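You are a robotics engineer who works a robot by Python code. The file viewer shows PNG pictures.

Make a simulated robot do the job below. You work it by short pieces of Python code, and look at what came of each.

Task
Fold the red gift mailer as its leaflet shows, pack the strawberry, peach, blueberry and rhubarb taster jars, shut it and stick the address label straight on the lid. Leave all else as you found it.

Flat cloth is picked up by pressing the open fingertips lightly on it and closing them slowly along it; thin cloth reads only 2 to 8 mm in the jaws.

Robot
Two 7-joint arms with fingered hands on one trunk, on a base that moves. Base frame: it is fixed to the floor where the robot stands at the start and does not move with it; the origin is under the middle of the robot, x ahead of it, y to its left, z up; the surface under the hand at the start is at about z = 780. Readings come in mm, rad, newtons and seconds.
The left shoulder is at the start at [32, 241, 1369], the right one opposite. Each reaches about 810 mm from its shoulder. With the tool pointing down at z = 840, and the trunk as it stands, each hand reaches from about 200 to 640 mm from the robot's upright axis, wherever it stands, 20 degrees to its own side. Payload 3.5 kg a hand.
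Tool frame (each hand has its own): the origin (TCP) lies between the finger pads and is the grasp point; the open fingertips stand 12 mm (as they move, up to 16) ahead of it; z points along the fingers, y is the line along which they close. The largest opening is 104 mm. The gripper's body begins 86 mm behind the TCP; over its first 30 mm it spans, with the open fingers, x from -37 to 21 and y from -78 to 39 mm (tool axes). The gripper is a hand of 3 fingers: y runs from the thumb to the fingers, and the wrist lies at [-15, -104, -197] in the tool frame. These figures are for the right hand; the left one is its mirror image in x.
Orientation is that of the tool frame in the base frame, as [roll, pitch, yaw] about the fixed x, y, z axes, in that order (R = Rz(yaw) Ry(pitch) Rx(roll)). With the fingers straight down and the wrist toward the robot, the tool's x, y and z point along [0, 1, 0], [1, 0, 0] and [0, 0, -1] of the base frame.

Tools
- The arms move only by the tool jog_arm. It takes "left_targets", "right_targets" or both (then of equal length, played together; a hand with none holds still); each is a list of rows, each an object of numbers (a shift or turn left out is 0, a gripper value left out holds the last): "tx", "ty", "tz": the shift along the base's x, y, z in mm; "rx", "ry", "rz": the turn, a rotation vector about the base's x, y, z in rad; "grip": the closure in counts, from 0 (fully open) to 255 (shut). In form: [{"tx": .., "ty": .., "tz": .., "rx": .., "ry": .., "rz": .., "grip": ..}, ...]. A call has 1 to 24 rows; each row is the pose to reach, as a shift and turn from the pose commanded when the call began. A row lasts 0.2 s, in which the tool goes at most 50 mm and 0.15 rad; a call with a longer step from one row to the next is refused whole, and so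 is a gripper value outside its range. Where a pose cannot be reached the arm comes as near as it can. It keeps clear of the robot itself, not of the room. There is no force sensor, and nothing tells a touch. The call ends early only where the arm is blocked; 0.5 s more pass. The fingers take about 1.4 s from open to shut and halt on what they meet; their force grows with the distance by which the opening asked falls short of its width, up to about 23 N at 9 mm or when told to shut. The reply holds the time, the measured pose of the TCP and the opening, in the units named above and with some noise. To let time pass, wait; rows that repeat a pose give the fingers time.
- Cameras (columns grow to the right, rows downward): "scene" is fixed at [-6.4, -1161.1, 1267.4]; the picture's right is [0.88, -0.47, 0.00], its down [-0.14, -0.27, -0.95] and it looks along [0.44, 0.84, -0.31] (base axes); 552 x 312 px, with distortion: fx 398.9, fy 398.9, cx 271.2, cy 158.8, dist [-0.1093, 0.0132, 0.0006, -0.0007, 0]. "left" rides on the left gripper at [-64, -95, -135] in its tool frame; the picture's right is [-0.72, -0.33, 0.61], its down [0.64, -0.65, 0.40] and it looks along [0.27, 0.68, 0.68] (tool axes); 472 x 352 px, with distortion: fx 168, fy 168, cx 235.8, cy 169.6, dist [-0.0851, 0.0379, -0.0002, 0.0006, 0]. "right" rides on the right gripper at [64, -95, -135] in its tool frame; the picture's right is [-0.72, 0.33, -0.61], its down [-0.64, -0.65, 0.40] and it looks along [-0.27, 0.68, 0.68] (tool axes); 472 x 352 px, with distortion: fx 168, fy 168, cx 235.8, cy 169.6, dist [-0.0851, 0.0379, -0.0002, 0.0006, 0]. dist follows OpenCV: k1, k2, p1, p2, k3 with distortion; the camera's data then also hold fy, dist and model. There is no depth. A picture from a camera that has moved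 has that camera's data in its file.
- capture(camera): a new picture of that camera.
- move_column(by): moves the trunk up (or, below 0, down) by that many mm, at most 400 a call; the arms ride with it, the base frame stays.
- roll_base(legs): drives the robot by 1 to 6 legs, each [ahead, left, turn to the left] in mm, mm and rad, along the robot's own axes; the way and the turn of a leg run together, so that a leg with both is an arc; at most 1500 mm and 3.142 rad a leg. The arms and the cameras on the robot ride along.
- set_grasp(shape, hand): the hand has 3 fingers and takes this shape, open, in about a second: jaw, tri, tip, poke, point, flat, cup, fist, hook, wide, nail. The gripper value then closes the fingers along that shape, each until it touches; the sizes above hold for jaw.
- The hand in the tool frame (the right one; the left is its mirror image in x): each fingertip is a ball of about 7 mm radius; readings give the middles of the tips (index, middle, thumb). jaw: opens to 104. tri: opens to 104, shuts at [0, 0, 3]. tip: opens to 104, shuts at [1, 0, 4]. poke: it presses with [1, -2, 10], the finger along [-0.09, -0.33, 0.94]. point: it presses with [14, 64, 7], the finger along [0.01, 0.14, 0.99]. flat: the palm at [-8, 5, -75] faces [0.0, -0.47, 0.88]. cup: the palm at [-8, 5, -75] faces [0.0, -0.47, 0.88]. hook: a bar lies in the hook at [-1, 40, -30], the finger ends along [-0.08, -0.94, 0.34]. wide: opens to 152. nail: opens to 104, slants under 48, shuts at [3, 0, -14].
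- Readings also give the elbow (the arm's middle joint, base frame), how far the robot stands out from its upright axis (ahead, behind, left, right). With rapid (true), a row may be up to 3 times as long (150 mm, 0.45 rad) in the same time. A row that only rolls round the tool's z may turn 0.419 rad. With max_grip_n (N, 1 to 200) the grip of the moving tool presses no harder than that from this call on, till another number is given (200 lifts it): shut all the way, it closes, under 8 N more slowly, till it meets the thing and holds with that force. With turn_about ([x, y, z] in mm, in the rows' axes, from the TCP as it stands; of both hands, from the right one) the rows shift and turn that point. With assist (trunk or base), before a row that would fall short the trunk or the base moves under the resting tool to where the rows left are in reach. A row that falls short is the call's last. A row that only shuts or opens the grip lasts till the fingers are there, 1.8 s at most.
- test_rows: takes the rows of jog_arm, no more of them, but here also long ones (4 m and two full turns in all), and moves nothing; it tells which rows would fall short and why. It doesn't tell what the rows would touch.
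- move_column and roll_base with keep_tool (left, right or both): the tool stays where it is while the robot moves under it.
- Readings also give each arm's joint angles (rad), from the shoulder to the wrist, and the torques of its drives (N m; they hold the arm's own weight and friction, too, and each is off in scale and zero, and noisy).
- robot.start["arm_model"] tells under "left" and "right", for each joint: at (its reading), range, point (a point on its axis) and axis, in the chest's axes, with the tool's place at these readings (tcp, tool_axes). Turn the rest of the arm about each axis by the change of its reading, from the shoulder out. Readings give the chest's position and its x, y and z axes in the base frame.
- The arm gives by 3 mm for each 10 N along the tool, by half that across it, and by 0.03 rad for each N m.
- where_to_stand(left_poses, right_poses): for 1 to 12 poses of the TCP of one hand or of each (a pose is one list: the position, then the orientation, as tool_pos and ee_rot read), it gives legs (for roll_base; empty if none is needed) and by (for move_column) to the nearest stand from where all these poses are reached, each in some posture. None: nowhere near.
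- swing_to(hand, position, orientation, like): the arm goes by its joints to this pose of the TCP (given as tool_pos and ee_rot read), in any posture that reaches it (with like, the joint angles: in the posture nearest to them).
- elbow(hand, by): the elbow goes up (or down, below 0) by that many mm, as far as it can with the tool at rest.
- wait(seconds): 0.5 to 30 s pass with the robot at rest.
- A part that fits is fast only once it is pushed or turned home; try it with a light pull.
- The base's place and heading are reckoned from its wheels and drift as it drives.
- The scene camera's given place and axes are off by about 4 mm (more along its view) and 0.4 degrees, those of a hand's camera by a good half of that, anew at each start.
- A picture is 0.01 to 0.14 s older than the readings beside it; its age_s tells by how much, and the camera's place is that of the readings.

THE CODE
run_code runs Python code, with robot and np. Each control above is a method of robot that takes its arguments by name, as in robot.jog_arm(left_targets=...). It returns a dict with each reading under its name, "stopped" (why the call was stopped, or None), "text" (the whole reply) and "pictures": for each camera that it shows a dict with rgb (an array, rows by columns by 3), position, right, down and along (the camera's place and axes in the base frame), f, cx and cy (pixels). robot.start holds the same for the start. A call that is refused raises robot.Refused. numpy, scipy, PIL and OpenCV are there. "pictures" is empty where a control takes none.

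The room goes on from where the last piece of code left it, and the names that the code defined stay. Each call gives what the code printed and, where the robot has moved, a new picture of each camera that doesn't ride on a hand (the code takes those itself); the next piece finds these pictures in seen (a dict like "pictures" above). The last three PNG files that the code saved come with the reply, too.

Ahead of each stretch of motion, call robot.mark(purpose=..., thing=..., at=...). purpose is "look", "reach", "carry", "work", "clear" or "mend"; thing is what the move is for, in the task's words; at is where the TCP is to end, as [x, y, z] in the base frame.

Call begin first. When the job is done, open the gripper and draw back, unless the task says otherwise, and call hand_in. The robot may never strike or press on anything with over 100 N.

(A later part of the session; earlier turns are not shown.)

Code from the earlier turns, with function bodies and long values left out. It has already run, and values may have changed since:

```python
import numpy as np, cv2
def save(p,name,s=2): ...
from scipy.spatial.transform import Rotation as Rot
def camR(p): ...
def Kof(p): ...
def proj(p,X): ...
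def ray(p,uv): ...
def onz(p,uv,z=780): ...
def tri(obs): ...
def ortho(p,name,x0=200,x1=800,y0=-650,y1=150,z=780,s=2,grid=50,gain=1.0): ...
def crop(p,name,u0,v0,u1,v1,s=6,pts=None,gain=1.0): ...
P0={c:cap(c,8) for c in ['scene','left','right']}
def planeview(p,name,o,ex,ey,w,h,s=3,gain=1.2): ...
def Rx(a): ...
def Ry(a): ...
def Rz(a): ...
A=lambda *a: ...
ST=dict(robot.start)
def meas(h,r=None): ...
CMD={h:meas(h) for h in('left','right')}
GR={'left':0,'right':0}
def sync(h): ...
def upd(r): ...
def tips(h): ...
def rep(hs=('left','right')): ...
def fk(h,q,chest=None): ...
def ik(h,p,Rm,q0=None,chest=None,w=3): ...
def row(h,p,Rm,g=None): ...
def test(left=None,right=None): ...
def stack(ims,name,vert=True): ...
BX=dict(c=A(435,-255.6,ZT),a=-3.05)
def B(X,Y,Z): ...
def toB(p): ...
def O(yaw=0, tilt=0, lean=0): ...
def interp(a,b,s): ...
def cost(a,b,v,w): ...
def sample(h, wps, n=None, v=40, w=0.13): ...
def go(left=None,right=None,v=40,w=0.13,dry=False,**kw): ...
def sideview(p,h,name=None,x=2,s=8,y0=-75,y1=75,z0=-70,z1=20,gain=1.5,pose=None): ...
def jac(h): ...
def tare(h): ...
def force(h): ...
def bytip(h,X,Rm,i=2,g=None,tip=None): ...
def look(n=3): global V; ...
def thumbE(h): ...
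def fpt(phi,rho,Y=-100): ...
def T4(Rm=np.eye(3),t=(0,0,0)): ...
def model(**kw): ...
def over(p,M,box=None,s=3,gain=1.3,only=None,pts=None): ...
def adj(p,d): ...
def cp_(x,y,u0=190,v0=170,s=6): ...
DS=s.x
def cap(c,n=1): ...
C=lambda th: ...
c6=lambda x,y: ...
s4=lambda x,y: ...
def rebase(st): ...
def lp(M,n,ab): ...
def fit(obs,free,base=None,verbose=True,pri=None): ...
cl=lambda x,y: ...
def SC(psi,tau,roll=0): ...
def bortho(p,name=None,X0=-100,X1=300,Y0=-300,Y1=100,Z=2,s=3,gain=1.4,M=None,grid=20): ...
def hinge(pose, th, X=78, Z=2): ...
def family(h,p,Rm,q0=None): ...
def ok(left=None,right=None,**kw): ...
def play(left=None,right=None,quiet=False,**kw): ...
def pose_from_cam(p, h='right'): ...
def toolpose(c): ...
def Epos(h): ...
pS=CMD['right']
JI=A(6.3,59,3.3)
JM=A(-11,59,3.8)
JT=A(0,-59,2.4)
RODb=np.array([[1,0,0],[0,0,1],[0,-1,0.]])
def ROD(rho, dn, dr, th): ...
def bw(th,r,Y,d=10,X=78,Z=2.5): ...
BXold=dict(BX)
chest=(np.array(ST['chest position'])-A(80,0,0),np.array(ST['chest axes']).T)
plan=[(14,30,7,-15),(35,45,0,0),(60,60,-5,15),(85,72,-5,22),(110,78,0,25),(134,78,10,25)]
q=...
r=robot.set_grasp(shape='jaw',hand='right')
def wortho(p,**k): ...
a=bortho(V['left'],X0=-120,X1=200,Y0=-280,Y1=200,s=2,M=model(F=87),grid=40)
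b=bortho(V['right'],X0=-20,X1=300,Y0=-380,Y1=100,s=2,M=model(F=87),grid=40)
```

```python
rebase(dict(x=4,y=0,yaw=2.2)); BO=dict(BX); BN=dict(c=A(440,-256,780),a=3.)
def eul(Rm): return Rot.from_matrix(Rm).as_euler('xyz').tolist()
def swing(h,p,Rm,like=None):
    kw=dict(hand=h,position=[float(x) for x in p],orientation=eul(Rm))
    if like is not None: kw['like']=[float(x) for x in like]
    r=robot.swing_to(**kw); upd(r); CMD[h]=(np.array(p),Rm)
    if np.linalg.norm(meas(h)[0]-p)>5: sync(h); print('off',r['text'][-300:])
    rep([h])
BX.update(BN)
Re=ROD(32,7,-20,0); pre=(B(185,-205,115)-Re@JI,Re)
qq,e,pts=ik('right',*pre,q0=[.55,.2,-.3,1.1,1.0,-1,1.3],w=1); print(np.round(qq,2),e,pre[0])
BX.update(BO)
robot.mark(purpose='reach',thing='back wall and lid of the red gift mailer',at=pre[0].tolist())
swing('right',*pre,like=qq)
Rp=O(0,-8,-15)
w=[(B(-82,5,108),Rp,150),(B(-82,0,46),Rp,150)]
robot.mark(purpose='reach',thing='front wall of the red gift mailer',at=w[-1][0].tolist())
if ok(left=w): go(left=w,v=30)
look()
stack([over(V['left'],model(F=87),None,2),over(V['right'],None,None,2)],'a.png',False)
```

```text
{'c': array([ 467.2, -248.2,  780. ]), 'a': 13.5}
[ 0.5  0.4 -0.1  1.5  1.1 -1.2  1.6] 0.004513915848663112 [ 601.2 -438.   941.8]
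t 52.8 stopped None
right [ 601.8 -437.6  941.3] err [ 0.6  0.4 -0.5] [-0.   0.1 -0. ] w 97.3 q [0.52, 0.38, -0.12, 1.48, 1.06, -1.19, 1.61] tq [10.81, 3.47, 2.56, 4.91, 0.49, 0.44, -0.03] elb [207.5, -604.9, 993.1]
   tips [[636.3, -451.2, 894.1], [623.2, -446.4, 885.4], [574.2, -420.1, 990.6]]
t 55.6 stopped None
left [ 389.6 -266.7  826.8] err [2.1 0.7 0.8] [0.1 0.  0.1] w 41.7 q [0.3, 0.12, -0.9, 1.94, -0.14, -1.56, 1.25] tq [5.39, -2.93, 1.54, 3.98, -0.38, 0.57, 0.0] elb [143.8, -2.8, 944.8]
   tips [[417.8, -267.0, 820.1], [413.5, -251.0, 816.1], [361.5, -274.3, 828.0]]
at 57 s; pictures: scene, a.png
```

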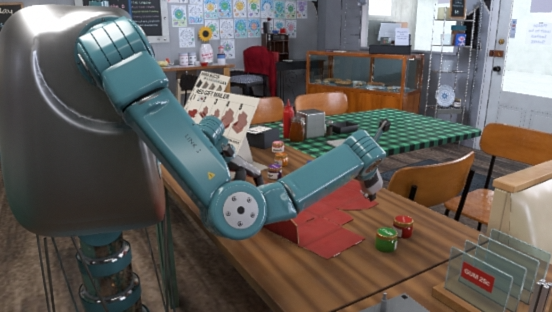

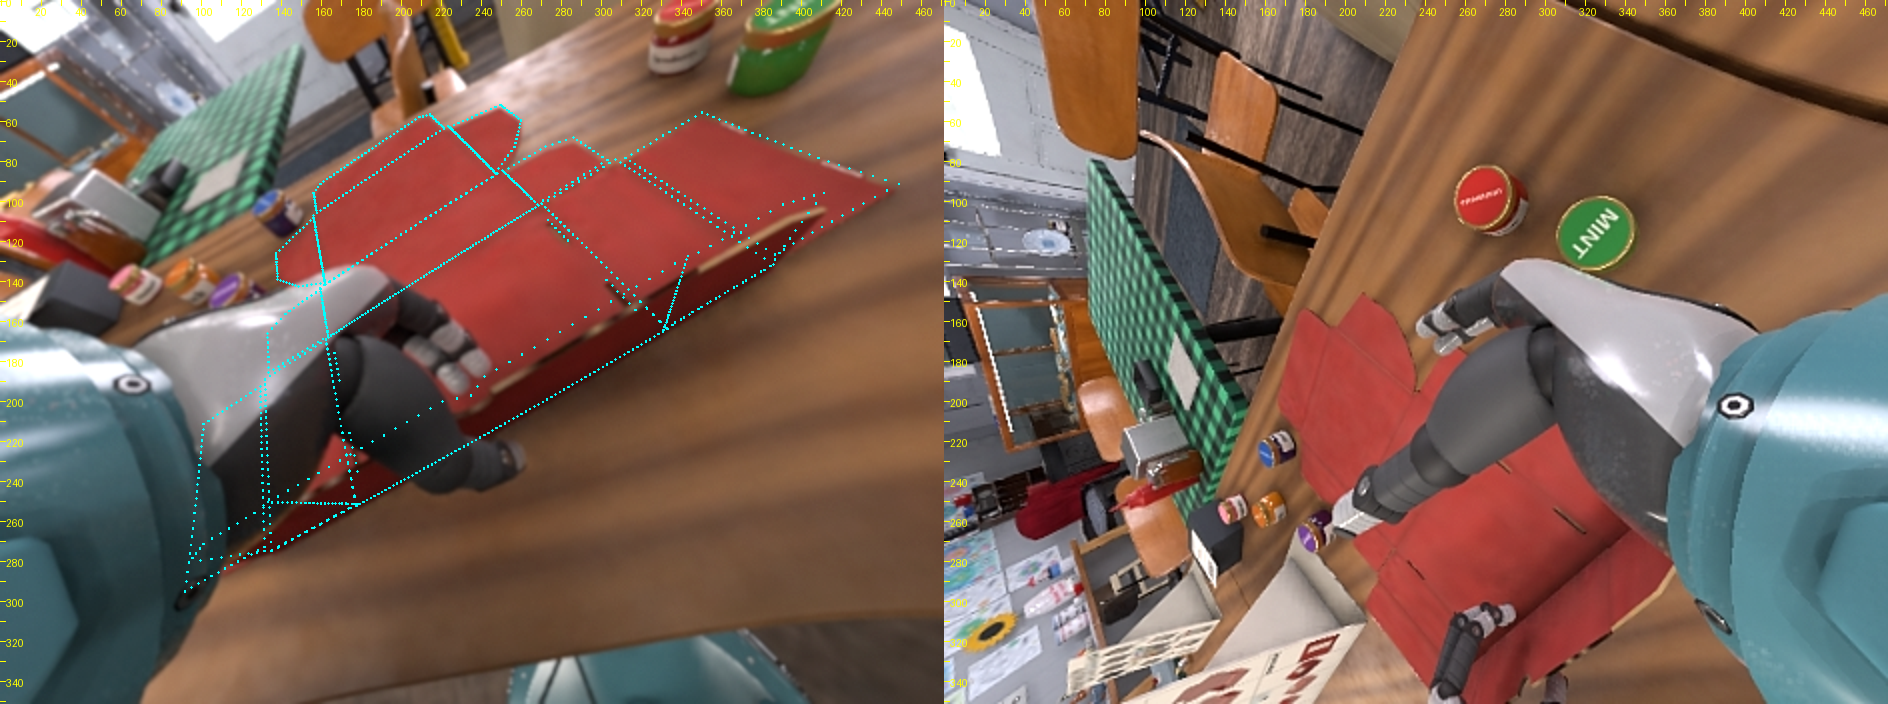

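```python
Vr=V['right']; c2=lambda x,y:A((x-944)/2-.5,y/2-.5)
S0c=adj(P0['scene'],DS)
JAR={}
for n,u1,u2 in(('straw',c2(1487,197),(403.2,218.3)),('mint',c2(1596,233),(386.2,231.3)),('blue',c2(1274,449),(312.2,161.3)),('peach',c2(1266,511),(280.3,153.3)),('rhub',c2(1228,511),(277.2,141.6)),('grape',c2(1309,534),(274.3,165.2))):
    X,e=tri([(Vr,u1),(S0c,u2)]); print(n,X,e); JAR[n]=X
def hand_caps(h,p,Rm,tips_=None,q=None):
    s=1 if h=='right' else -1
    f=lambda x,y,z:p+Rm@A(s*x,y,z)
    if tips_ is None: o=59
    else: o=tips_
    k=(59-o)/53.
    L=lambda a,b:np.array(a)*(1-k)+np.array(b)*k
    th=[f(*L((0,-59,2),(0,-6,2))),f(*L((0,-50,-17),(0,-17,-17))),f(*L((0,-42,-55),(0,-30,-50))),f(0,-37,-88)]
    ix=[f(*L((6,59,3),(6,6,3))),f(*L((6,55,-12),(6,8,-10))),f(*L((6,48,-36),(6,13,-33))),f(8,22,-78)]
    md=[f(*L((-11,59,4),(-11,6,3))),f(*L((-11,67,-10),(-11,18,-10))),f(*L((-11,67,-38),(-11,30,-35))),f(-14,34,-82)]
    C=[('thumbtip',th[0],th[1],8),('thumb',th[1],th[2],11),('thumbbase',th[2],th[3],18),('idxtip',ix[0],ix[1],7.5),('idx',ix[1],ix[2],8.5),('idxprox',ix[2],ix[3],10),('midtip',md[0],md[1],7.5),('mid',md[1],md[2],8.5),('midprox',md[2],md[3],10),
       ('palm',f(6,25,-85),f(3,-50,-125),16),('palm',f(-21,30,-86),f(-21,-50,-125),16),('ring',f(-13,-62,-143),f(-15,-75,-160),38),('wrist',f(-15,-104,-197),f(-15,-138,-240),42),('cam',f(66,-99,-140),f(10,-90,-165),17)]
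    if q is not None:
        pts=fk(h,q)[2]; C.append(('forearm',pts[5],pts[3],48))
    return C
def polypts(T,X,step=6):
    Lc=((np.c_[X,np.ones(len(X))]@np.linalg.inv(T).T)[:,:2]); out=[]
    for a,b in zip(Lc,np.roll(Lc,-1,0)): out+=list(a+(b-a)*np.linspace(0,1,max(2,int(np.linalg.norm(b-a)/3)))[:,None])
    from matplotlib.path import Path
    g=np.mgrid[Lc[:,0].min():Lc[:,0].max():step,Lc[:,1].min():Lc[:,1].max():step].reshape(2,-1).T
    g=g[Path(Lc).contains_points(g)]
    P_=np.r_[np.array(out),g]; return (np.c_[P_,np.zeros(len(P_)),np.ones(len(P_))]@T.T)[:,:3]
def polypts(T,X,step=6):
    Lc=((np.c_[X,np.ones(len(X))]@np.linalg.inv(T).T)[:,:2]); out=[]
    for a,b in zip(Lc,np.roll(Lc,-1,0)): out+=list(a+(b-a)*np.linspace(0,1,max(2,int(np.linalg.norm(b-a)/3)))[:,None])
    g=np.mgrid[Lc[:,0].min():Lc[:,0].max():step,Lc[:,1].min():Lc[:,1].max():step].reshape(2,-1).T
    cnt=Lc.astype(np.float32).reshape(-1,1,2)
    g=g[[cv2.pointPolygonTest(cnt,(float(a),float(b)),False)>0 for a,b in g]]
    P_=np.r_[np.array(out),g]; return (np.c_[P_,np.zeros(len(P_)),np.ones(len(P_))]@T.T)[:,:3]
def cyl(X,r=25):
    a=np.linspace(0,2*np.pi,24,endpoint=False); return np.array([[X[0]+rr*np.cos(t),X[1]+rr*np.sin(t),z] for t in a for rr,z in[(r,zz) for zz in np.linspace(780,X[2],6)]+[(r/2,X[2]),(0,X[2])]])
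def quad(o,a,b,n=30,m=30): return np.array([o+a*i+b*j for i in np.linspace(0,1,n) for j in np.linspace(0,1,m)])
lb,lr,lt=A(352,458,780),A(453,48,780),A(600,86,1040)
LEAF=np.r_[quad(lr,lb-lr,lt-lr,50,40),quad(lr+A(0,0,2),lb-lr,A(183,45,0),30,20)]
def segd(P_,a,b):
    d=b-a; t=np.clip((P_-a)@d/(d@d+1e-9),0,1); return np.linalg.norm(P_-a-t[:,None]*d,axis=1).min()
def world(M):
    Wd={n:polypts(T,X) for n,(T,X) in (M or {}).items() if not n.startswith('slot')}
    Wd.update({n:cyl(X) for n,X in JAR.items()}); Wd['leaflet']=LEAF; return Wd
def clear(h,pose,M=None,o=59,q=None,lim=15,Wd=None,other=None):
    Wd=Wd or world(M); out={}
    Cs=hand_caps(h,pose[0],pose[1],o,q)
    for n,a,b,r_ in Cs:
        d=min(a[2],b[2])-r_-779
        if d<lim and a[0]>270: out[n+'/table']=round(d)
        for k,P_ in Wd.items():
            d=segd(P_,a,b)-r_-1.5
            if d<lim: out[n+'/'+k]=min(round(d),out.get(n+'/'+k,99))
        for n2,a2,b2,r2 in other or []:
            d=segd(a2+(b2-a2)*np.linspace(0,1,12)[:,None],a,b)-r_-r2
            if d<lim+10: out[n+'/other '+n2]=round(d)
    return dict(sorted(out.items(),key=lambda x:x[1]))
BX.update(BN)
Ml=model(F=75,z=88,pitch=11,Bk=-4,lid=-2,x=-2)
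print({k:toB(Ml[k][1]).round().tolist() for k in('tuck','DR','base')})
for rho,dn,dr in((32,7,-20),(25,5,0),(20,5,10),(35,5,10)):
  for Y in(-175,-110):
    Rm=ROD(rho,dn,dr,0); print(rho,dn,dr,Y,clear('right',(B(190,Y,21)-Rm@JI,Rm),Ml))
BX.update(BO)
```

```text
straw [ 691.1 -526.   826.4] [array([-0.1, -0.6]), array([-0.4,  0.1])]
mint [ 612.5 -552.3  823. ] [array([0. , 0.3]), array([0.2, 0. ])]
blue [738.1 -47.2 822.4] [array([-1.9,  2.3]), array([1.3, 2.1])]
peach [690.1 103.2 817.7] [array([-2.1,  1.8]), array([0.7, 2.1])]
rhub [763.5 268.3 816.2] [array([-1.5,  1. ]), array([0.3, 1.5])]
grape [606.4  -5.2 819.6] [array([-1.2,  1.3]), array([0.5, 1.3])]
{'tuck': [[286.0, -100.0, 12.0], [341.0, -99.0, -5.0], [354.0, -86.0, -9.0], [354.0, 86.0, -9.0], [341.0, 99.0, -5.0], [286.0, 100.0, 12.0]], 'DR': [[148.0, -106.0, 54.0], [169.0, -140.0, 48.0], [205.0, -169.0, 37.0], [259.0, -170.0, 20.0], [281.0, -106.0, 14.0]], 'base': [[-79.0, -116.0, 104.0], [75.0, -116.0, 74.0], [75.0, 116.0, 74.0], [-79.0, 116.0, 104.0]]}
32 7 -20 -175 {'mid/table': -1, 'midtip/table': 0, 'midprox/table': 1, 'palm/IR': 9, 'idxtip/table': 14, 'idxtip/DR': 14, 'ring/IR': 15}
32 7 -20 -110 {'palm/BR': -15, 'idxprox/DR': -1, 'mid/table': -1, 'midtip/table': 0, 'idxprox/BR': 1, 'midprox/table': 1, 'idx/DR': 2, 'midprox/BR': 5, 'palm/SR': 5, 'idxtip/DR': 8, 'palm/IR': 10, 'idxtip/lid': 11, 'idxtip/table': 14, 'idx/lid': 14, 'ring/IR': 15}
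25 5 0 -175 {'palm/mint': -1, 'mid/table': 0, 'midtip/table': 1, 'midprox/table': 1, 'midprox/mint': 10, 'idxtip/table': 14, 'idxtip/DR': 14}
25 5 0 -110 {'idxprox/DR': -7, 'idx/DR': -1, 'mid/table': 0, 'midtip/table': 1, 'midprox/table': 1, 'palm/BR': 6, 'idxtip/DR': 7, 'idxtip/lid': 11, 'idxtip/table': 14, 'idx/lid': 15}
20 5 10 -175 {'palm/mint': -3, 'mid/table': 1, 'midtip/table': 2, 'midprox/table': 2, 'palm/straw': 10, 'midprox/mint': 12, 'idxtip/table': 14, 'idxtip/DR': 14}
20 5 10 -110 {'idxprox/DR': -11, 'idx/DR': -4, 'mid/table': 1, 'midtip/table': 2, 'midprox/table': 2, 'idxtip/DR': 6, 'idxtip/lid': 11, 'midprox/DR': 11, 'idxtip/table': 14, 'idx/lid': 14}
35 5 10 -175 {'palm/mint': -10, 'mid/table': -2, 'midtip/table': -1, 'midprox/table': -1, 'midprox/mint': 9, 'idxtip/table': 14, 'idxtip/DR': 14, 'palm/straw': 14}
35 5 10 -110 {'idxprox/DR': -8, 'idx/DR': -2, 'mid/table': -2, 'midtip/table': -1, 'midprox/table': -1, 'idxtip/DR': 7, 'idxtip/lid': 11, 'idxtip/table': 14, 'idx/lid': 15, 'midprox/DR': 15}
at 57 s; pictures: none, as the robot has not moved
```

```python
BN=dict(c=A(440,-254,780),a=4.)
pl=CMD['left']
robot.mark(purpose='reach',thing='front wall of the red gift mailer',at=pl[0].tolist())
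play(left=[(pl[0],pl[1],255)])
print(ST['left_fingertips'])
w=[(pl[0]+A(-6,0,30),pl[1],255)]
BX.update(BN)
w+=[(B(-82,0,46+115),O(0,0,-15),255)]
robot.mark(purpose='carry',thing='red gift mailer (lift its front to open a gap under the lid)',at=w[-1][0].tolist())
if ok(left=w,v=22): go(left=w,v=22)
look()
Ml=model(F=75,z=100,pitch=13,Bk=0,lid=2,x=-2)
stack([over(V['scene'],Ml,(190,120,430,290),4),over(V['right'],Ml,(100,60,400,352),3)],'a.png',False)
```

```text
t 59.0 stopped None
left [ 389.7 -266.9  826.5] err [2.2 0.5 0.5] [ 0.1 -0.   0.1] w 0.0 q [0.3, 0.12, -0.9, 1.94, -0.15, -1.56, 1.25] tq [6.07, -3.31, 1.4, 4.39, -0.23, 0.43, -0.01] elb [143.8, -2.8, 944.8]
   tips [[393.5, -273.3, 823.3], [390.2, -256.9, 820.2], [380.7, -270.0, 826.1]]
[[-6.1, 2.6, 4.6], [10.8, 3.7, 3.2], [-0.4, -9.3, 1.9]]
t 61.4 stopped None
left [ 359.4 -258.8  941.6] err [1.2 0.9 0.6] [ 0.1  0.1 -0.1] w 0.0 q [0.38, 0.14, -0.96, 2.33, -0.15, -1.85, 1.09] tq [6.25, -2.44, 2.12, 3.4, -0.28, 0.74, -0.09] elb [171.3, -1.0, 953.9]
   tips [[363.8, -266.1, 940.1], [362.0, -249.6, 936.5], [351.5, -260.7, 939.9]]
at 63 s; pictures: scene, a.png
```

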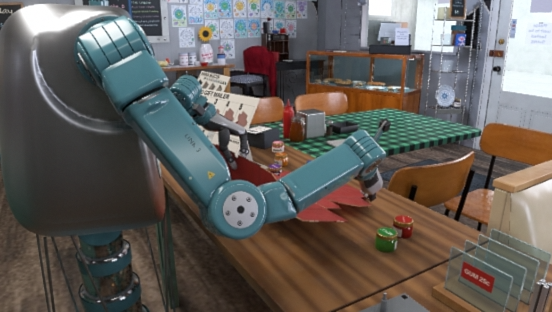

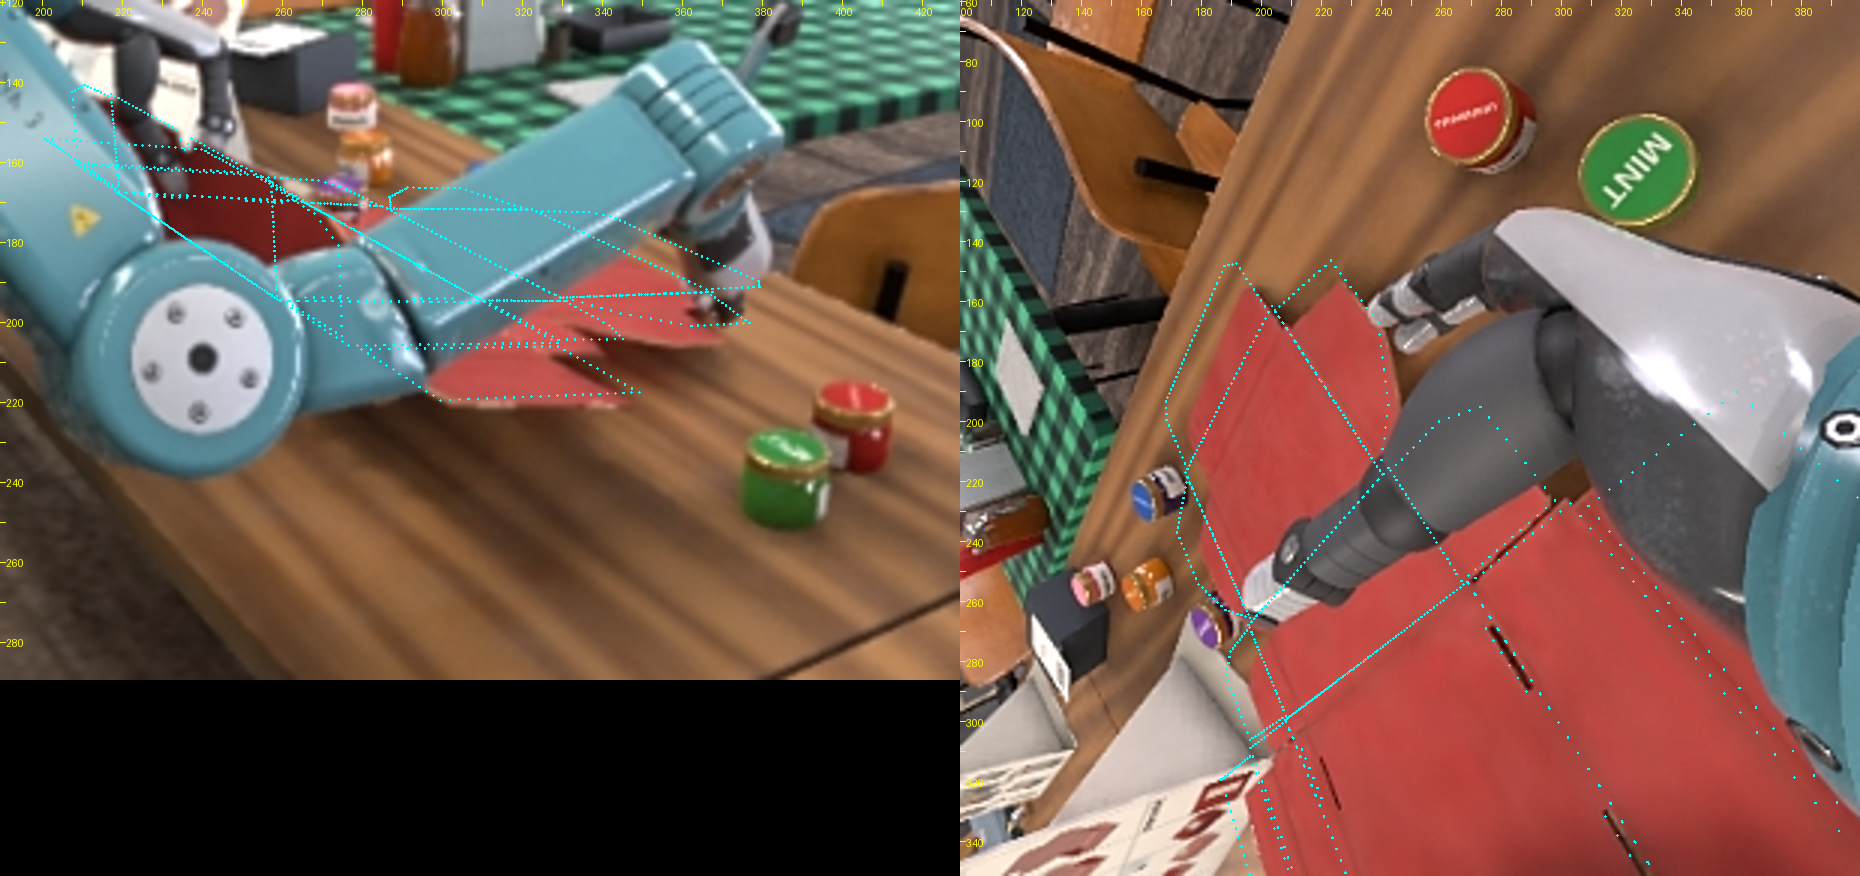

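```python
cr=lambda x,y:cp_(x-960,y,100,60,3); cs=lambda x,y:cp_(x,y,190,120,4); p=V['right']; s_=V['scene']
obs=[(p,'base',(56,-109.7),cr(1492,627)),(p,'base',(25,-109.7),cr(1530,688)),(p,'base',(-25,-109.7),cr(1605,812)),(p,'base',(56,109.7),cr(1322,757)),(p,'base',(25,109.7),cr(1340,808)),(p,'DR',(119,-64),cr(1340,281)),(p,'lid',(147,-103),cr(1290,318)),(p,'tuck',(62,-98),cr(1250,287)),(p,'base',(78,-113),cr(1472,580)),
 (s_,'IR',(71,-74),cs(630,405)),(s_,'DR',(119,-64),cs(725,342)),(s_,'F',(-73.5,-11),cs(197,147))]
st=fit(obs,['x','y','z','yaw','pitch','roll','Bk','lid','SR'],dict(F=72,z=95,pitch=15,x=-2))
Ml=model(**st); print({k:toB(Ml[k][1]).round().tolist() for k in('tuck','DR','base','BR','IR','F')})
stack([over(V['scene'],Ml,(190,120,430,290),4),over(V['right'],Ml,(100,60,400,352),3)],'a.png',False)
```

```text
{'F': 72, 'z': 93.3, 'pitch': 18.1, 'x': -9.4, 'y': 3.1, 'yaw': 2.7, 'roll': -0.2, 'Bk': 1.9, 'lid': 3.6, 'SR': -0.4} res [ 0.1 -0.7  0.1 -0.5  0.5 -0.2 -0.2 -0.4 -0.2 -0.7  0.6 -0.2 -1.2  3.1  0.5 -1.1 -0.1  0.9  1.3  0.4  0.7  0.2 -2.1 -2. ]
{'tuck': [[283.0, -83.0, 18.0], [339.0, -79.0, 5.0], [351.0, -66.0, 2.0], [343.0, 106.0, 2.0], [330.0, 118.0, 5.0], [273.0, 117.0, 17.0]], 'DR': [[143.0, -96.0, 49.0], [166.0, -129.0, 45.0], [204.0, -156.0, 37.0], [259.0, -154.0, 24.0], [278.0, -89.0, 19.0]], 'base': [[-78.0, -116.0, 119.0], [70.0, -109.0, 70.0], [59.0, 122.0, 70.0], [-89.0, 115.0, 118.0]], 'BR': [[72.0, -106.0, 70.0], [138.0, -103.0, 51.0], [139.0, -151.0, 51.0], [129.0, -177.0, 55.0], [77.0, -179.0, 70.0]], 'IR': [[-68.0, -197.0, 117.0], [68.0, -190.0, 72.0], [71.0, -264.0, 72.0], [-64.0, -271.0, 116.0]], 'F': [[-78.0, -113.0, 119.0], [-78.0, -113.0, 192.0], [-83.0, -11.0, 192.0], [-83.0, -0.0, 182.0], [-84.0, 11.0, 192.0], [-89.0, 113.0, 192.0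], [-89.0, 112.0, 118.0]]}
at 63 s; pictures: a.png
```

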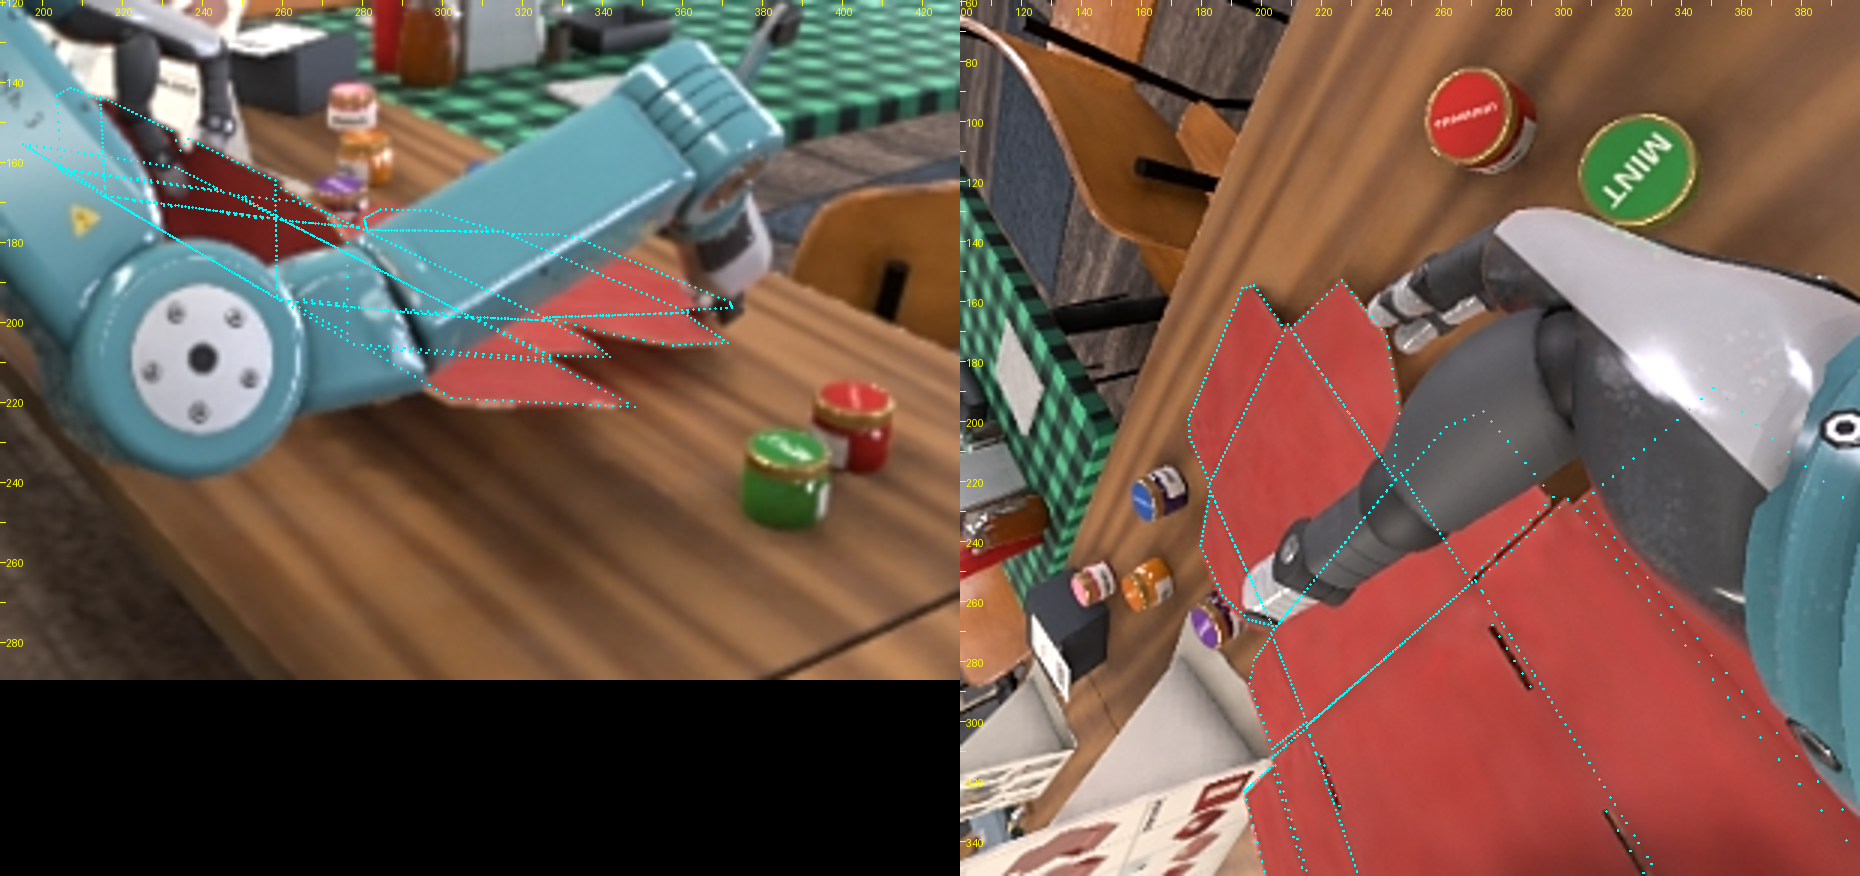

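```python
Wd=world(Ml); fc=B(-83.5,0,0); BX['a']=6.7; BX['c']=fc+Rz(6.7)@A(78,0,0); print(BX)
for rho,dn,dr in((25,5,-8),(20,8,-12),(15,8,-8)):
  for Y,Z in((-185,60),(-172,22),(-140,22),(-115,22)):
    Rm=ROD(rho,dn,dr,0); p=B(192,Y,Z)-Rm@JI; qq,e,_=ik('right',p,Rm,w=.5); print(rho,dn,dr,Y,round(e,1),clear('right',(p,Rm),Wd=Wd,q=qq,lim=12))
print(np.round(qq,2))
```

```text
{'c': array([ 434.2, -250.7,  780. ]), 'a': 6.7}
25 5 -8 -185 0.0 {}
25 5 -8 -172 0.0 {'mid/table': 1, 'midtip/table': 2, 'midprox/table': 2, 'idxtip/DR': 9}
25 5 -8 -140 0.0 {'idx/DR': 1, 'mid/table': 1, 'midtip/table': 2, 'midprox/table': 2, 'idxtip/DR': 4, 'idxprox/DR': 7}
25 5 -8 -115 0.0 {'idxprox/DR': -7, 'idx/DR': -4, 'mid/table': 1, 'palm/BR': 1, 'midtip/table': 2, 'midprox/table': 2, 'idxtip/DR': 3, 'idxtip/lid': 10}
20 8 -12 -185 0.0 {}
20 8 -12 -172 0.0 {'mid/table': 3, 'midtip/table': 4, 'midprox/table': 5, 'idxtip/DR': 9}
20 8 -12 -140 0.0 {'idx/DR': 0, 'idxtip/DR': 3, 'mid/table': 3, 'midtip/table': 4, 'midprox/table': 5, 'idxprox/DR': 7}
20 8 -12 -115 0.0 {'idxprox/DR': -9, 'idx/DR': -6, 'palm/BR': -4, 'idxtip/DR': 3, 'mid/table': 3, 'midtip/table': 4, 'midprox/table': 5, 'idxtip/lid': 10, 'midprox/BR': 10}
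15 8 -8 -185 0.0 {}
15 8 -8 -172 0.0 {'mid/table': 4, 'midtip/table': 5, 'midprox/table': 7, 'idxtip/DR': 9}
15 8 -8 -140 0.0 {'idx/DR': -1, 'idxtip/DR': 2, 'mid/table': 4, 'midtip/table': 5, 'idxprox/DR': 6, 'midprox/table': 7}
15 8 -8 -115 0.0 {'idxprox/DR': -11, 'idx/DR': -7, 'idxtip/DR': 2, 'mid/table': 4, 'palm/BR': 4, 'midtip/table': 5, 'midprox/table': 7, 'idxtip/lid': 10}
[ 0.9  0.1 -0.2  0.7  1.1 -1.3  1.3]
at 63 s; pictures: none, as the robot has not moved
```

```python
Rm=ROD(20,6,-6,0); P_=lambda X,Y,Z,Rm:(B(X,Y,Z)-Rm@JI,Rm,0)
w=[P_(190,-183,60,Rm),P_(192,-172,23,Rm),P_(192,-126,22,Rm)]
robot.mark(purpose='reach',thing='back wall and lid of the red gift mailer',at=w[-1][0].tolist())
if ok(right=w,v=22):
    go(right=w,v=22)
    look(); V1=V
    w=[(B(-79.5,0,48),O(0,0,-15),255)]
    print(toB(CMD['left'][0]))
    robot.mark(purpose='carry',thing='red gift mailer (set its front down)',at=w[-1][0].tolist())
    go(left=[(B(toB(CMD['left'][0])[0],toB(CMD['left'][0])[1],47),CMD['left'][1],255)],v=22)
    look()
    Ml=model(F=90,z=9,pitch=-6)
    stack([over(V1['right'],None,(140,80,340,280),4),over(V['right'],Ml,(100,60,400,352),3)],'a.png',False)
    over(V['scene'],Ml,(190,120,430,290),4).save('b.png')
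```

```text
t 64.7 stopped None
right [ 613.8 -350.9  855.2] err [ 0.4  0.6 -0.1] [ 0.1  0.1 -0.2] w 97.3 q [0.87, 0.16, -0.26, 0.65, 1.18, -1.24, 1.17] tq [13.77, 0.19, 1.74, 4.9, 0.91, 0.03, -0.04] elb [294.6, -536.1, 1044.6]
   tips [[640.2, -353.4, 801.3], [624.8, -352.3, 795.7], [593.3, -342.8, 910.1]]
[-76.5  -0.1 161. ]
t 66.9 stopped None
left [ 358.8 -260.1  826.9] err [ 0.6 -0.4 -0.1] [ 0.1 -0.1 -0. ] w 0.0 q [0.24, 0.26, -1.01, 2.09, -0.24, -1.44, 1.2] tq [4.48, -1.15, 1.99, 3.88, -0.35, 0.4, -0.1] elb [121.4, 33.9, 943.7]
   tips [[361.9, -267.9, 824.3], [361.4, -250.9, 821.8], [350.1, -262.2, 825.3]]
at 67 s; pictures: scene, a.png, b.png
```

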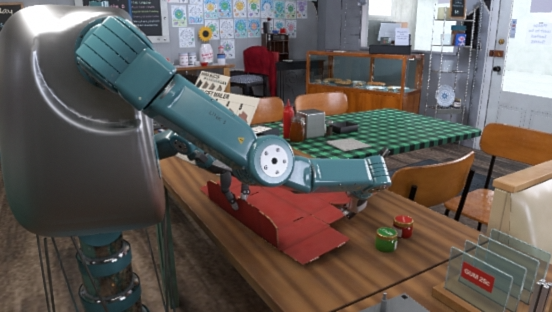

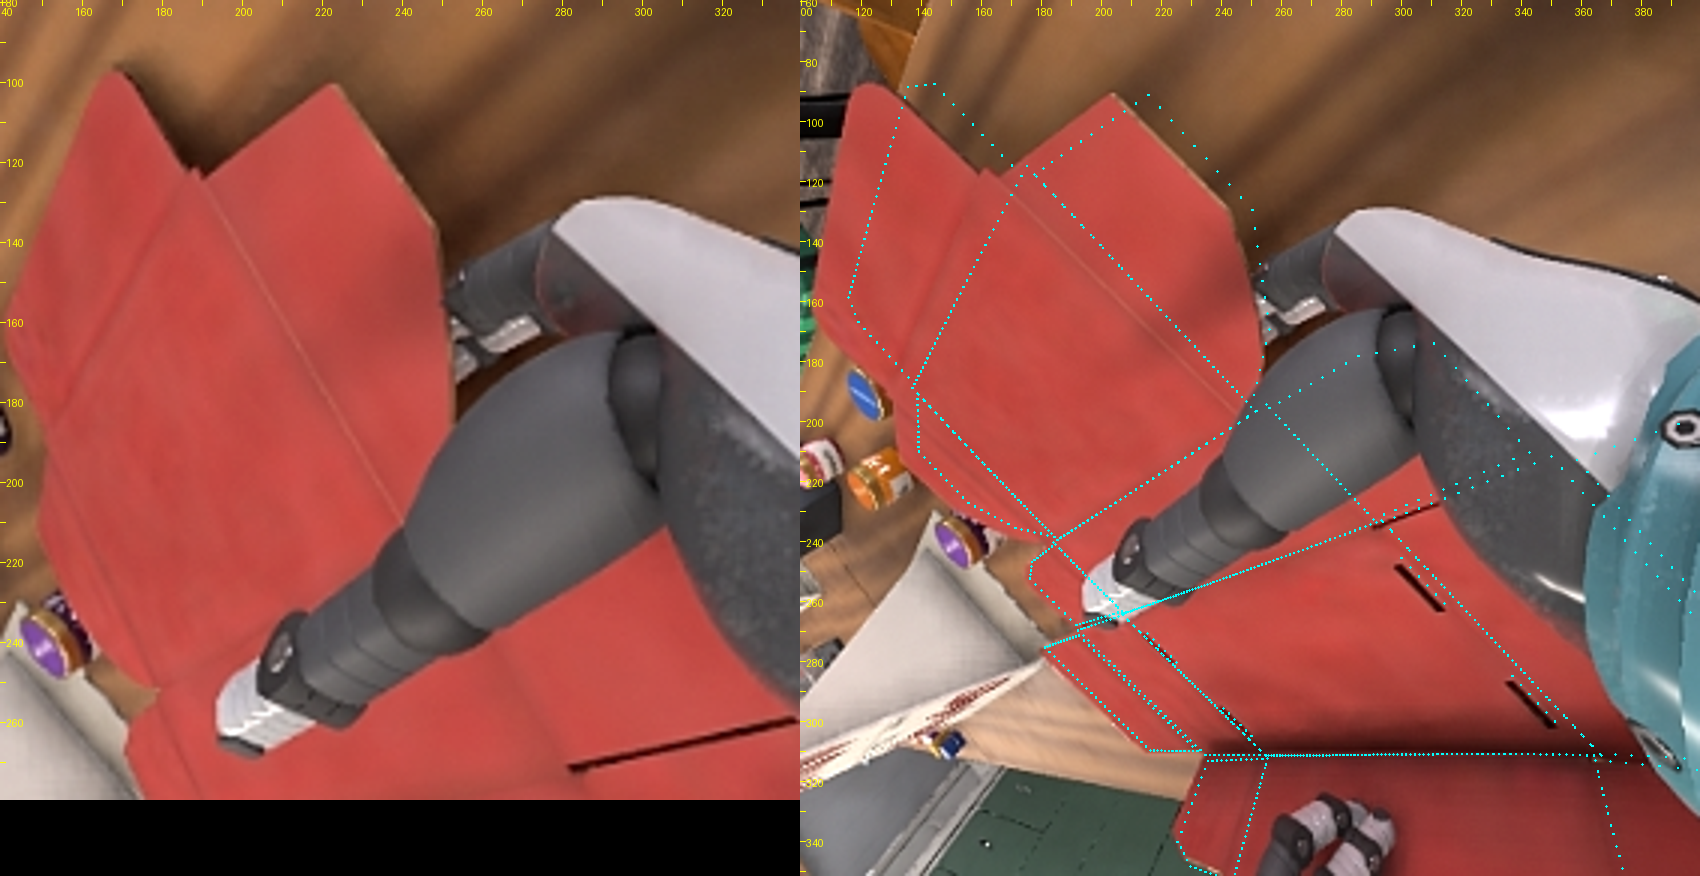

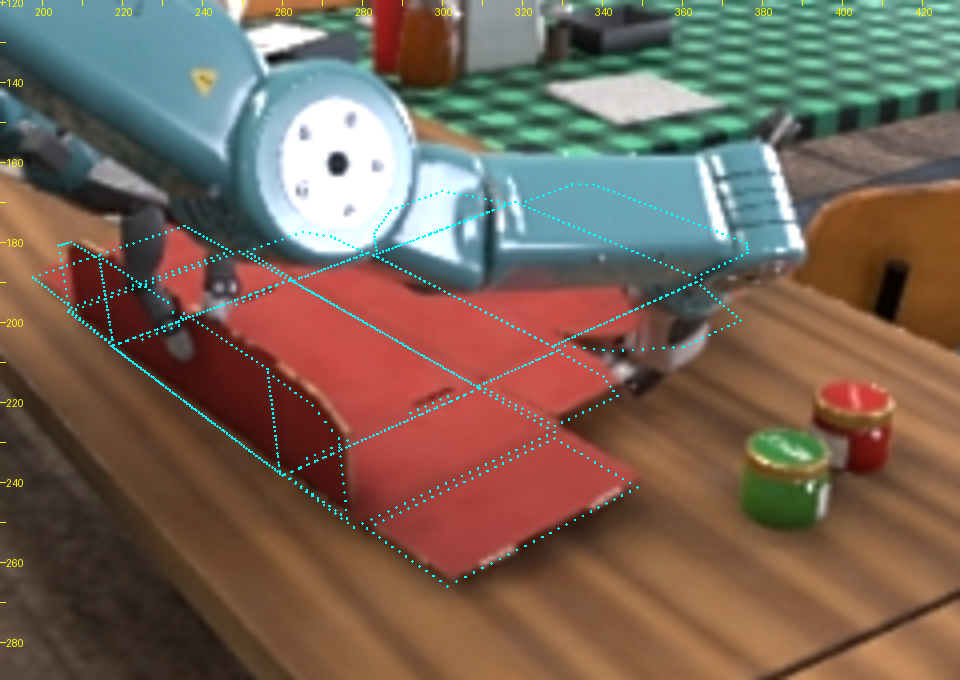

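```python
pl=CMD['left']
robot.mark(purpose='clear',thing='front wall of the red gift mailer',at=(pl[0]+A(0,0,55)).tolist())
play(left=[(pl[0],pl[1],170)],quiet=True)
Rh=O(-65)
w=[(pl[0]+A(2,10,45),pl[1],170),(B(-45,12,105),O(-25,0,-8),220),(B(0,10,70),O(-55),255),(B(5,10,30),Rh,255)]
robot.mark(purpose='reach',thing='base panel of the red gift mailer',at=B(5,10,7).tolist())
if ok(left=w): 
    go(left=w,v=35,quiet=True); tare('left'); go(left=[(B(5,10,6.5),Rh,255)],v=8); print(force('left'))
look()
Ml=model(F=85,Bk=12,DR=10)
stack([over(V['left'],Ml,(150,0,472,352),2),over(V['right'],Ml,(100,60,400,352),3)],'a.png',False)
```

```text
t 72.3 stopped None
left [ 440.4 -243.2  793.9] err [ 2.4 -3.   7.4] [-0.4 -0.4  0.3] w 0.2 q [0.68, 0.42, -1.1, 1.67, 0.7, -0.94, 0.0] tq [4.05, 0.3, 0.29, -0.06, 0.25, -0.31, -0.14] elb [234.7, 78.9, 1002.8]
   tips [[436.5, -248.5, 789.5], [449.0, -238.8, 791.4], [440.0, -239.5, 792.4]]
[-1.5  3.7 15.5]
at 72 s; pictures: scene, a.png
```

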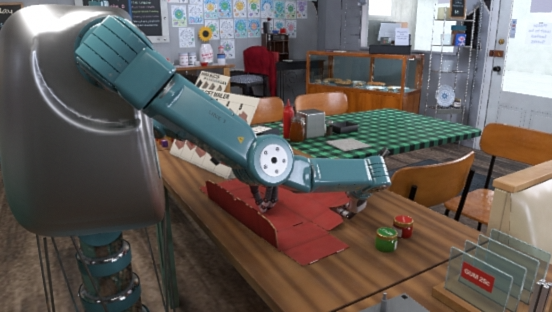

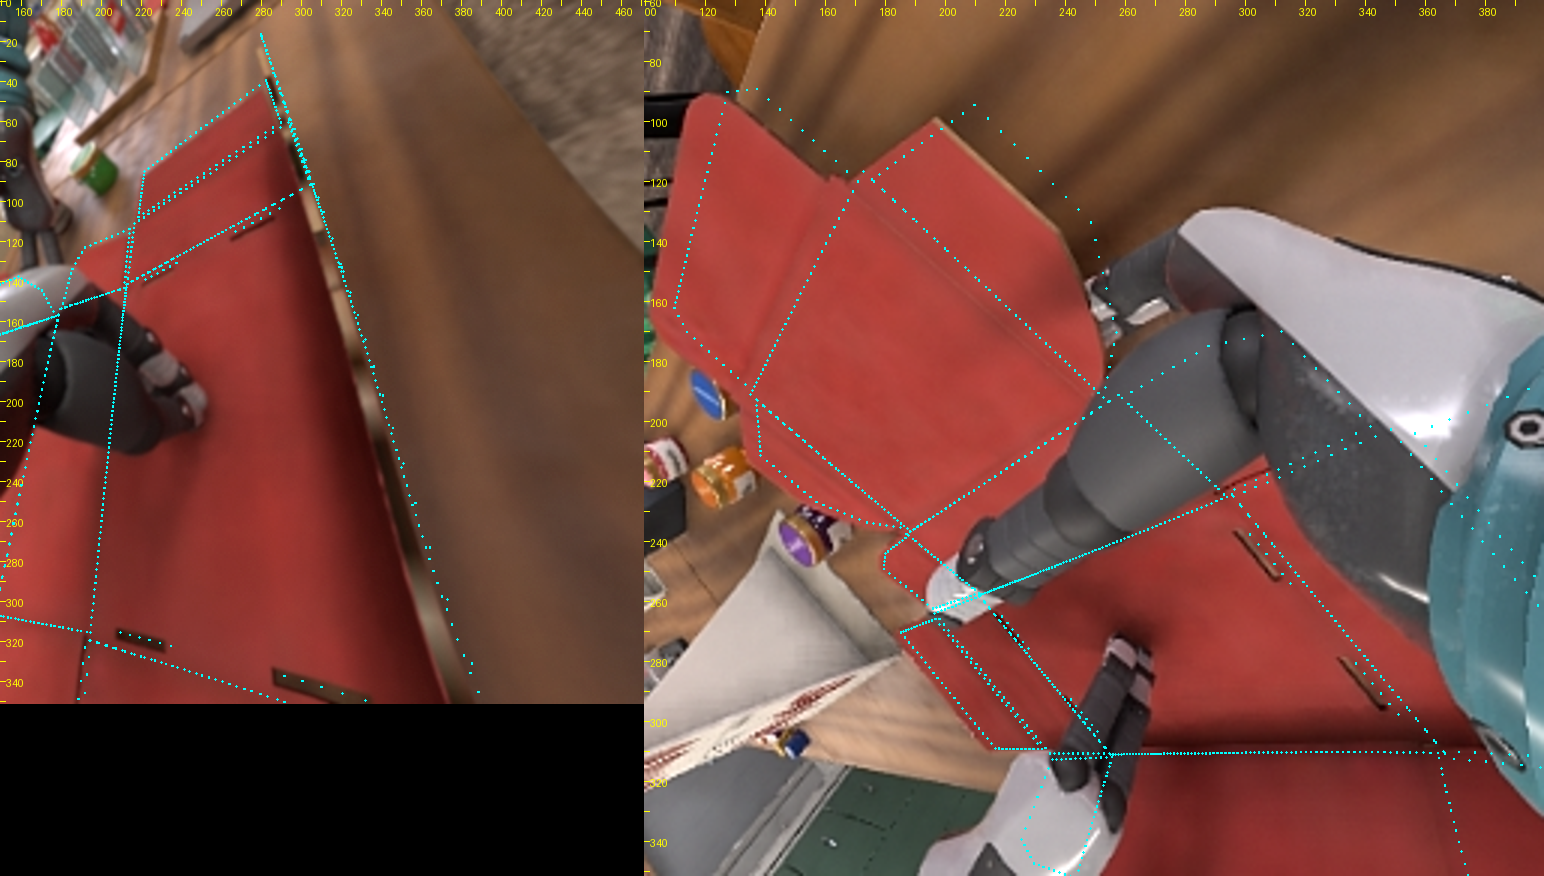

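```python
cr=lambda x,y:cp_(x-644,y,100,60,3); cl=lambda x,y:cp_(x,y,150,0,2); p=V['right']; pl_=V['left']
obs=[(p,'base',(56,-109.7,.5),cr(1236,531)),(p,'base',(25,-109.7,.5),cr(1279,579)),(p,'base',(-25,-109.7,.5),cr(1341,657)),(p,'base',(-56,-109.7,.5),cr(1385,709)),(p,'DR',(119,-64),cr(938,118)),(p,'lid',(147,-103),cr(832,176)),(p,'tuck',(62,-97),cr(712,96)),
 (pl_,'base',(56,109.7,.5),cl(117,633)),(pl_,'base',(25,109.7,.5),cl(164,646)),(pl_,'base',(-25,109.7,.5),cl(273,677)),(pl_,'base',(-40.5,-109.7,.5),cl(253,228)),(pl_,'F',[(-73.5,-100),(-73.5,100)],cl(462,700)),(pl_,'F',[(-73.5,-100),(-73.5,100)],cl(372,420))]
st=fit(obs,['x','y','yaw','Bk','lid','DR','F'],dict(F=85,Bk=12,DR=10)); st=rebase(st)
print('index',toB(tips('right')[0]))
plan=[(20,26,2,0,112,-118),(30,36,-4,6,110,-110),(45,48,-6,12,110,-106),(60,60,-6,18,110,-106),(75,68,-6,22,110,-106),(88,72,-6,24,110,-106),(105,74,-2,27,112,-106),(120,74,2,27,114,-106),(133,72,6,27,116,-106)]
def rodpose(th,rho,dn,dr,r,Y):
    Rm=ROD(rho,dn,dr,th); return (bw(th,r,Y)-Rm@JI,Rm,0)
qq=None
for k in plan:
    ps=rodpose(*k); qq,e,_=ik('right',ps[0],ps[1],q0=qq,w=.5); print(k[0],round(e,1),np.round(qq,2).tolist(),clear('right',ps,model(F=87,Bk=k[0],lid=8 if k[0]>40 else 3,DR=8),q=qq,lim=10))
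```

```text
{'F': 84.1, 'Bk': 9.6, 'DR': 17.6, 'x': 4.5, 'y': 1.3, 'yaw': 0.4, 'lid': 7.5} res [ 1.3 -1.1  0.6 -0.8  1.9 -0.4  1.3 -0.8 -0.2 -0.3  1.3  1.6 -0.6 -1.7 -1.4  1.4 -0.2  1.4  0.4  0.5 -2.  -1.5 -0.2  0.2]
{'c': array([ 438.5, -248.9,  780. ]), 'a': 7.1000000000000005}
index [ 184.9 -129.3   20.2]
20 0.0 [0.95, 0.13, -0.2, 0.44, 1.27, -1.27, 0.87] {'idx/DR': -4, 'idxprox/DR': -4, 'idxtip/DR': 1, 'midtip/DR': 4, 'idxtip/lid': 7, 'midtip/lid': 7, 'midprox/table': 9, 'mid/table': 10}
30 0.3 [1.05, 0.12, -0.15, 0.2, 1.33, -1.32, 0.5] {'idxprox/DR': -5, 'idx/DR': -1, 'idxtip/DR': 2, 'idxtip/lid': 3, 'midtip/DR': 3, 'midtip/lid': 4}
45 0.0 [0.8, 0.18, -0.15, 0.75, 1.34, -1.38, 0.55] {'idxprox/DR': -3, 'idx/DR': 4, 'midtip/lid': 4, 'midtip/DR': 4, 'idxtip/lid': 5, 'idxtip/DR': 5, 'idx/lid': 10}
60 0.0 [0.63, 0.23, -0.15, 1.12, 1.31, -1.35, 0.52] {'idxprox/DR': -5, 'midtip/lid': 4, 'midtip/DR': 4, 'idxtip/lid': 5, 'idxtip/DR': 5, 'idx/DR': 5, 'palm/DR': 7, 'idx/lid': 10}
75 0.0 [0.46, 0.27, -0.14, 1.43, 1.25, -1.29, 0.55] {'idxprox/DR': -5, 'midtip/DR': 2, 'midtip/lid': 3, 'palm/DR': 4, 'idx/DR': 5, 'idxtip/lid': 6, 'idxtip/DR': 6, 'idx/lid': 10}
88 0.0 [0.31, 0.29, -0.12, 1.67, 1.15, -1.23, 0.6] {'idxprox/DR': -4, 'midtip/DR': 0, 'palm/DR': 1, 'midtip/lid': 2, 'idxtip/lid': 6, 'idxtip/DR': 6, 'idx/DR': 6, 'midprox/DR': 8, 'idx/lid': 10}
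105 0.0 [0.05, 0.21, -0.08, 1.97, 0.91, -1.09, 0.71] {'palm/DR': -7, 'idxprox/DR': -6, 'midtip/DR': -3, 'midtip/lid': -1, 'midprox/DR': -1, 'idx/DR': 6, 'mid/DR': 6, 'idxtip/lid': 7, 'idxtip/DR': 7, 'idx/lid': 9}
120 0.0 [-0.17, 0.1, -0.05, 2.07, 0.83, -0.89, 0.69] {'palm/DR': -12, 'midprox/DR': -8, 'idxprox/DR': -5, 'midtip/DR': -5, 'midtip/lid': -4, 'mid/DR': 1, 'idx/DR': 5, 'idxtip/lid': 7, 'idxtip/DR': 7, 'idx/lid': 9}
133 0.0 [-0.33, 0.03, -0.05, 2.07, 0.9, -0.69, 0.62] {'palm/DR': -12, 'midprox/DR': -11, 'midtip/lid': -7, 'midtip/DR': -7, 'mid/DR': -4, 'idxprox/DR': -2, 'idx/DR': 5, 'idxtip/DR': 7, 'idxtip/lid': 8, 'mid/lid': 8, 'idx/lid': 9, 'thumbbase/DR': 10}
at 72 s; pictures: none, as the robot has not moved
```

```python
plan=[(17,24,1,-4,108,-120),(28,32,-8,-2,107,-110),(42,44,-12,2,106,-106),(58,56,-14,6,106,-106),(76,68,-14,10,107,-107),(90,76,-12,12,108,-110),(105,82,-8,16,112,-113),(120,82,-2,20,118,-117),(133,80,6,22,124,-120)]
qq=None
for k in plan:
    ps=rodpose(*k); qq,e,_=ik('right',ps[0],ps[1],q0=qq,w=.5); print(k[0],round(e,1),np.round(qq,2).tolist(),clear('right',ps,model(F=85,Bk=k[0],lid=8 if k[0]>40 else 3,DR=8),q=qq,lim=7))
print(test(right=[rodpose(*k) for k in plan]))
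```

```text
17 0.0 [0.9, 0.14, -0.18, 0.49, 1.28, -1.25, 0.93] {'idx/DR': -2, 'idxtip/DR': 1, 'idxprox/DR': 1, 'midprox/table': 1, 'mid/table': 3, 'midtip/table': 4, 'midtip/DR': 5}
28 4.0 [1.0, 0.12, -0.06, 0.2, 1.37, -1.32, 0.55] {'idxprox/DR': 0, 'idx/DR': 1, 'idxtip/lid': 2, 'idxtip/DR': 2, 'midtip/lid': 2, 'midtip/DR': 2, 'palm/BR': 6}
42 0.1 [0.99, 0.14, -0.03, 0.2, 1.41, -1.4, 0.31] {'midtip/lid': 3, 'midtip/DR': 3, 'idxprox/DR': 4, 'idxtip/lid': 5, 'idxtip/DR': 5, 'idx/DR': 5}
58 0.0 [0.74, 0.17, -0.03, 0.72, 1.43, -1.46, 0.35] {'midtip/lid': 2, 'midtip/DR': 2, 'idxtip/lid': 5, 'idxtip/DR': 5, 'idx/DR': 6, 'idxprox/DR': 6}
76 0.0 [0.54, 0.2, -0.01, 1.12, 1.42, -1.44, 0.32] {'midtip/lid': 1, 'midtip/DR': 1, 'idxtip/lid': 6, 'idxtip/DR': 6, 'idxprox/DR': 7}
90 0.0 [0.36, 0.2, 0.03, 1.4, 1.39, -1.36, 0.28] {'midtip/DR': 1, 'midtip/lid': 2, 'idxprox/DR': 6, 'idxtip/lid': 7, 'idxtip/DR': 7}
105 0.0 [0.14, 0.17, 0.08, 1.69, 1.3, -1.23, 0.26] {'midtip/DR': 0, 'idxprox/DR': 4, 'midtip/lid': 5}
120 0.0 [-0.11, 0.05, 0.13, 1.92, 1.18, -1.07, 0.28] {'midtip/DR': -2, 'idxprox/DR': 2, 'mid/DR': 6, 'midprox/DR': 6}
133 0.0 [-0.3, -0.1, 0.16, 1.97, 1.25, -0.9, 0.15] {'midtip/DR': -3, 'midprox/DR': -3, 'idxprox/DR': -1, 'mid/DR': 1, 'palm/DR': 3, 'idx/DR': 7}
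right hand would fall short: row 2 (row 2: the arm is stretched; short by 4.0 mm and 0.052 rad; another posture of the arm reaches the last pose; with assist the robot looks for a place from which the rows are in reach)
right fingertips at the last pose, as now bent (base frame): [[454.0, -369.0, 879.0], [452.0, -370.0, 863.0], [338.0, -342.0, 888.0]]
at 72 s; pictures: scene
```

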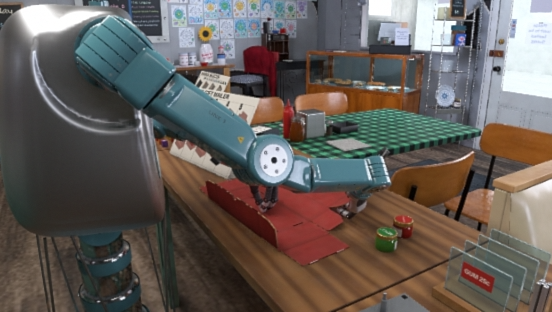

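```python
plan=[(17,28,2,-5,108,-120),(28,42,-7,-4,107,-110),(42,55,-11,0,106,-106),(58,65,-13,5,106,-106),(78,72,-13,10,107,-107)]
w=[rodpose(*k) for k in plan[:4]]
robot.mark(purpose='work',thing='back wall and lid of the red gift mailer (fold up)',at=rodpose(*plan[4])[0].tolist())
if ok(right=w,v=18):
    go(right=w,v=18)
    look()
    Ml=model(F=85,Bk=55,lid=8,DR=5)
    stack([over(V['scene'],Ml,(190,90,430,290),3),over(V['right'],Ml,None,2)],'a.png',False)
```

```text
t 74.3 stopped None
right [ 543.2 -360.3  887. ] err [ 1.  -0.   0.6] [-0.2 -0.3 -0.3] w 101.3 q [0.7, 0.16, -0.01, 0.7, 1.53, -1.4, 0.15] tq [11.26, 0.58, 0.49, 5.2, 1.07, -1.06, -0.04] elb [259.9, -545.5, 1009.0]
   tips [[592.4, -337.5, 868.2], [587.6, -337.2, 853.0], [492.2, -378.7, 912.5]]
at 74 s; pictures: scene, a.png
```

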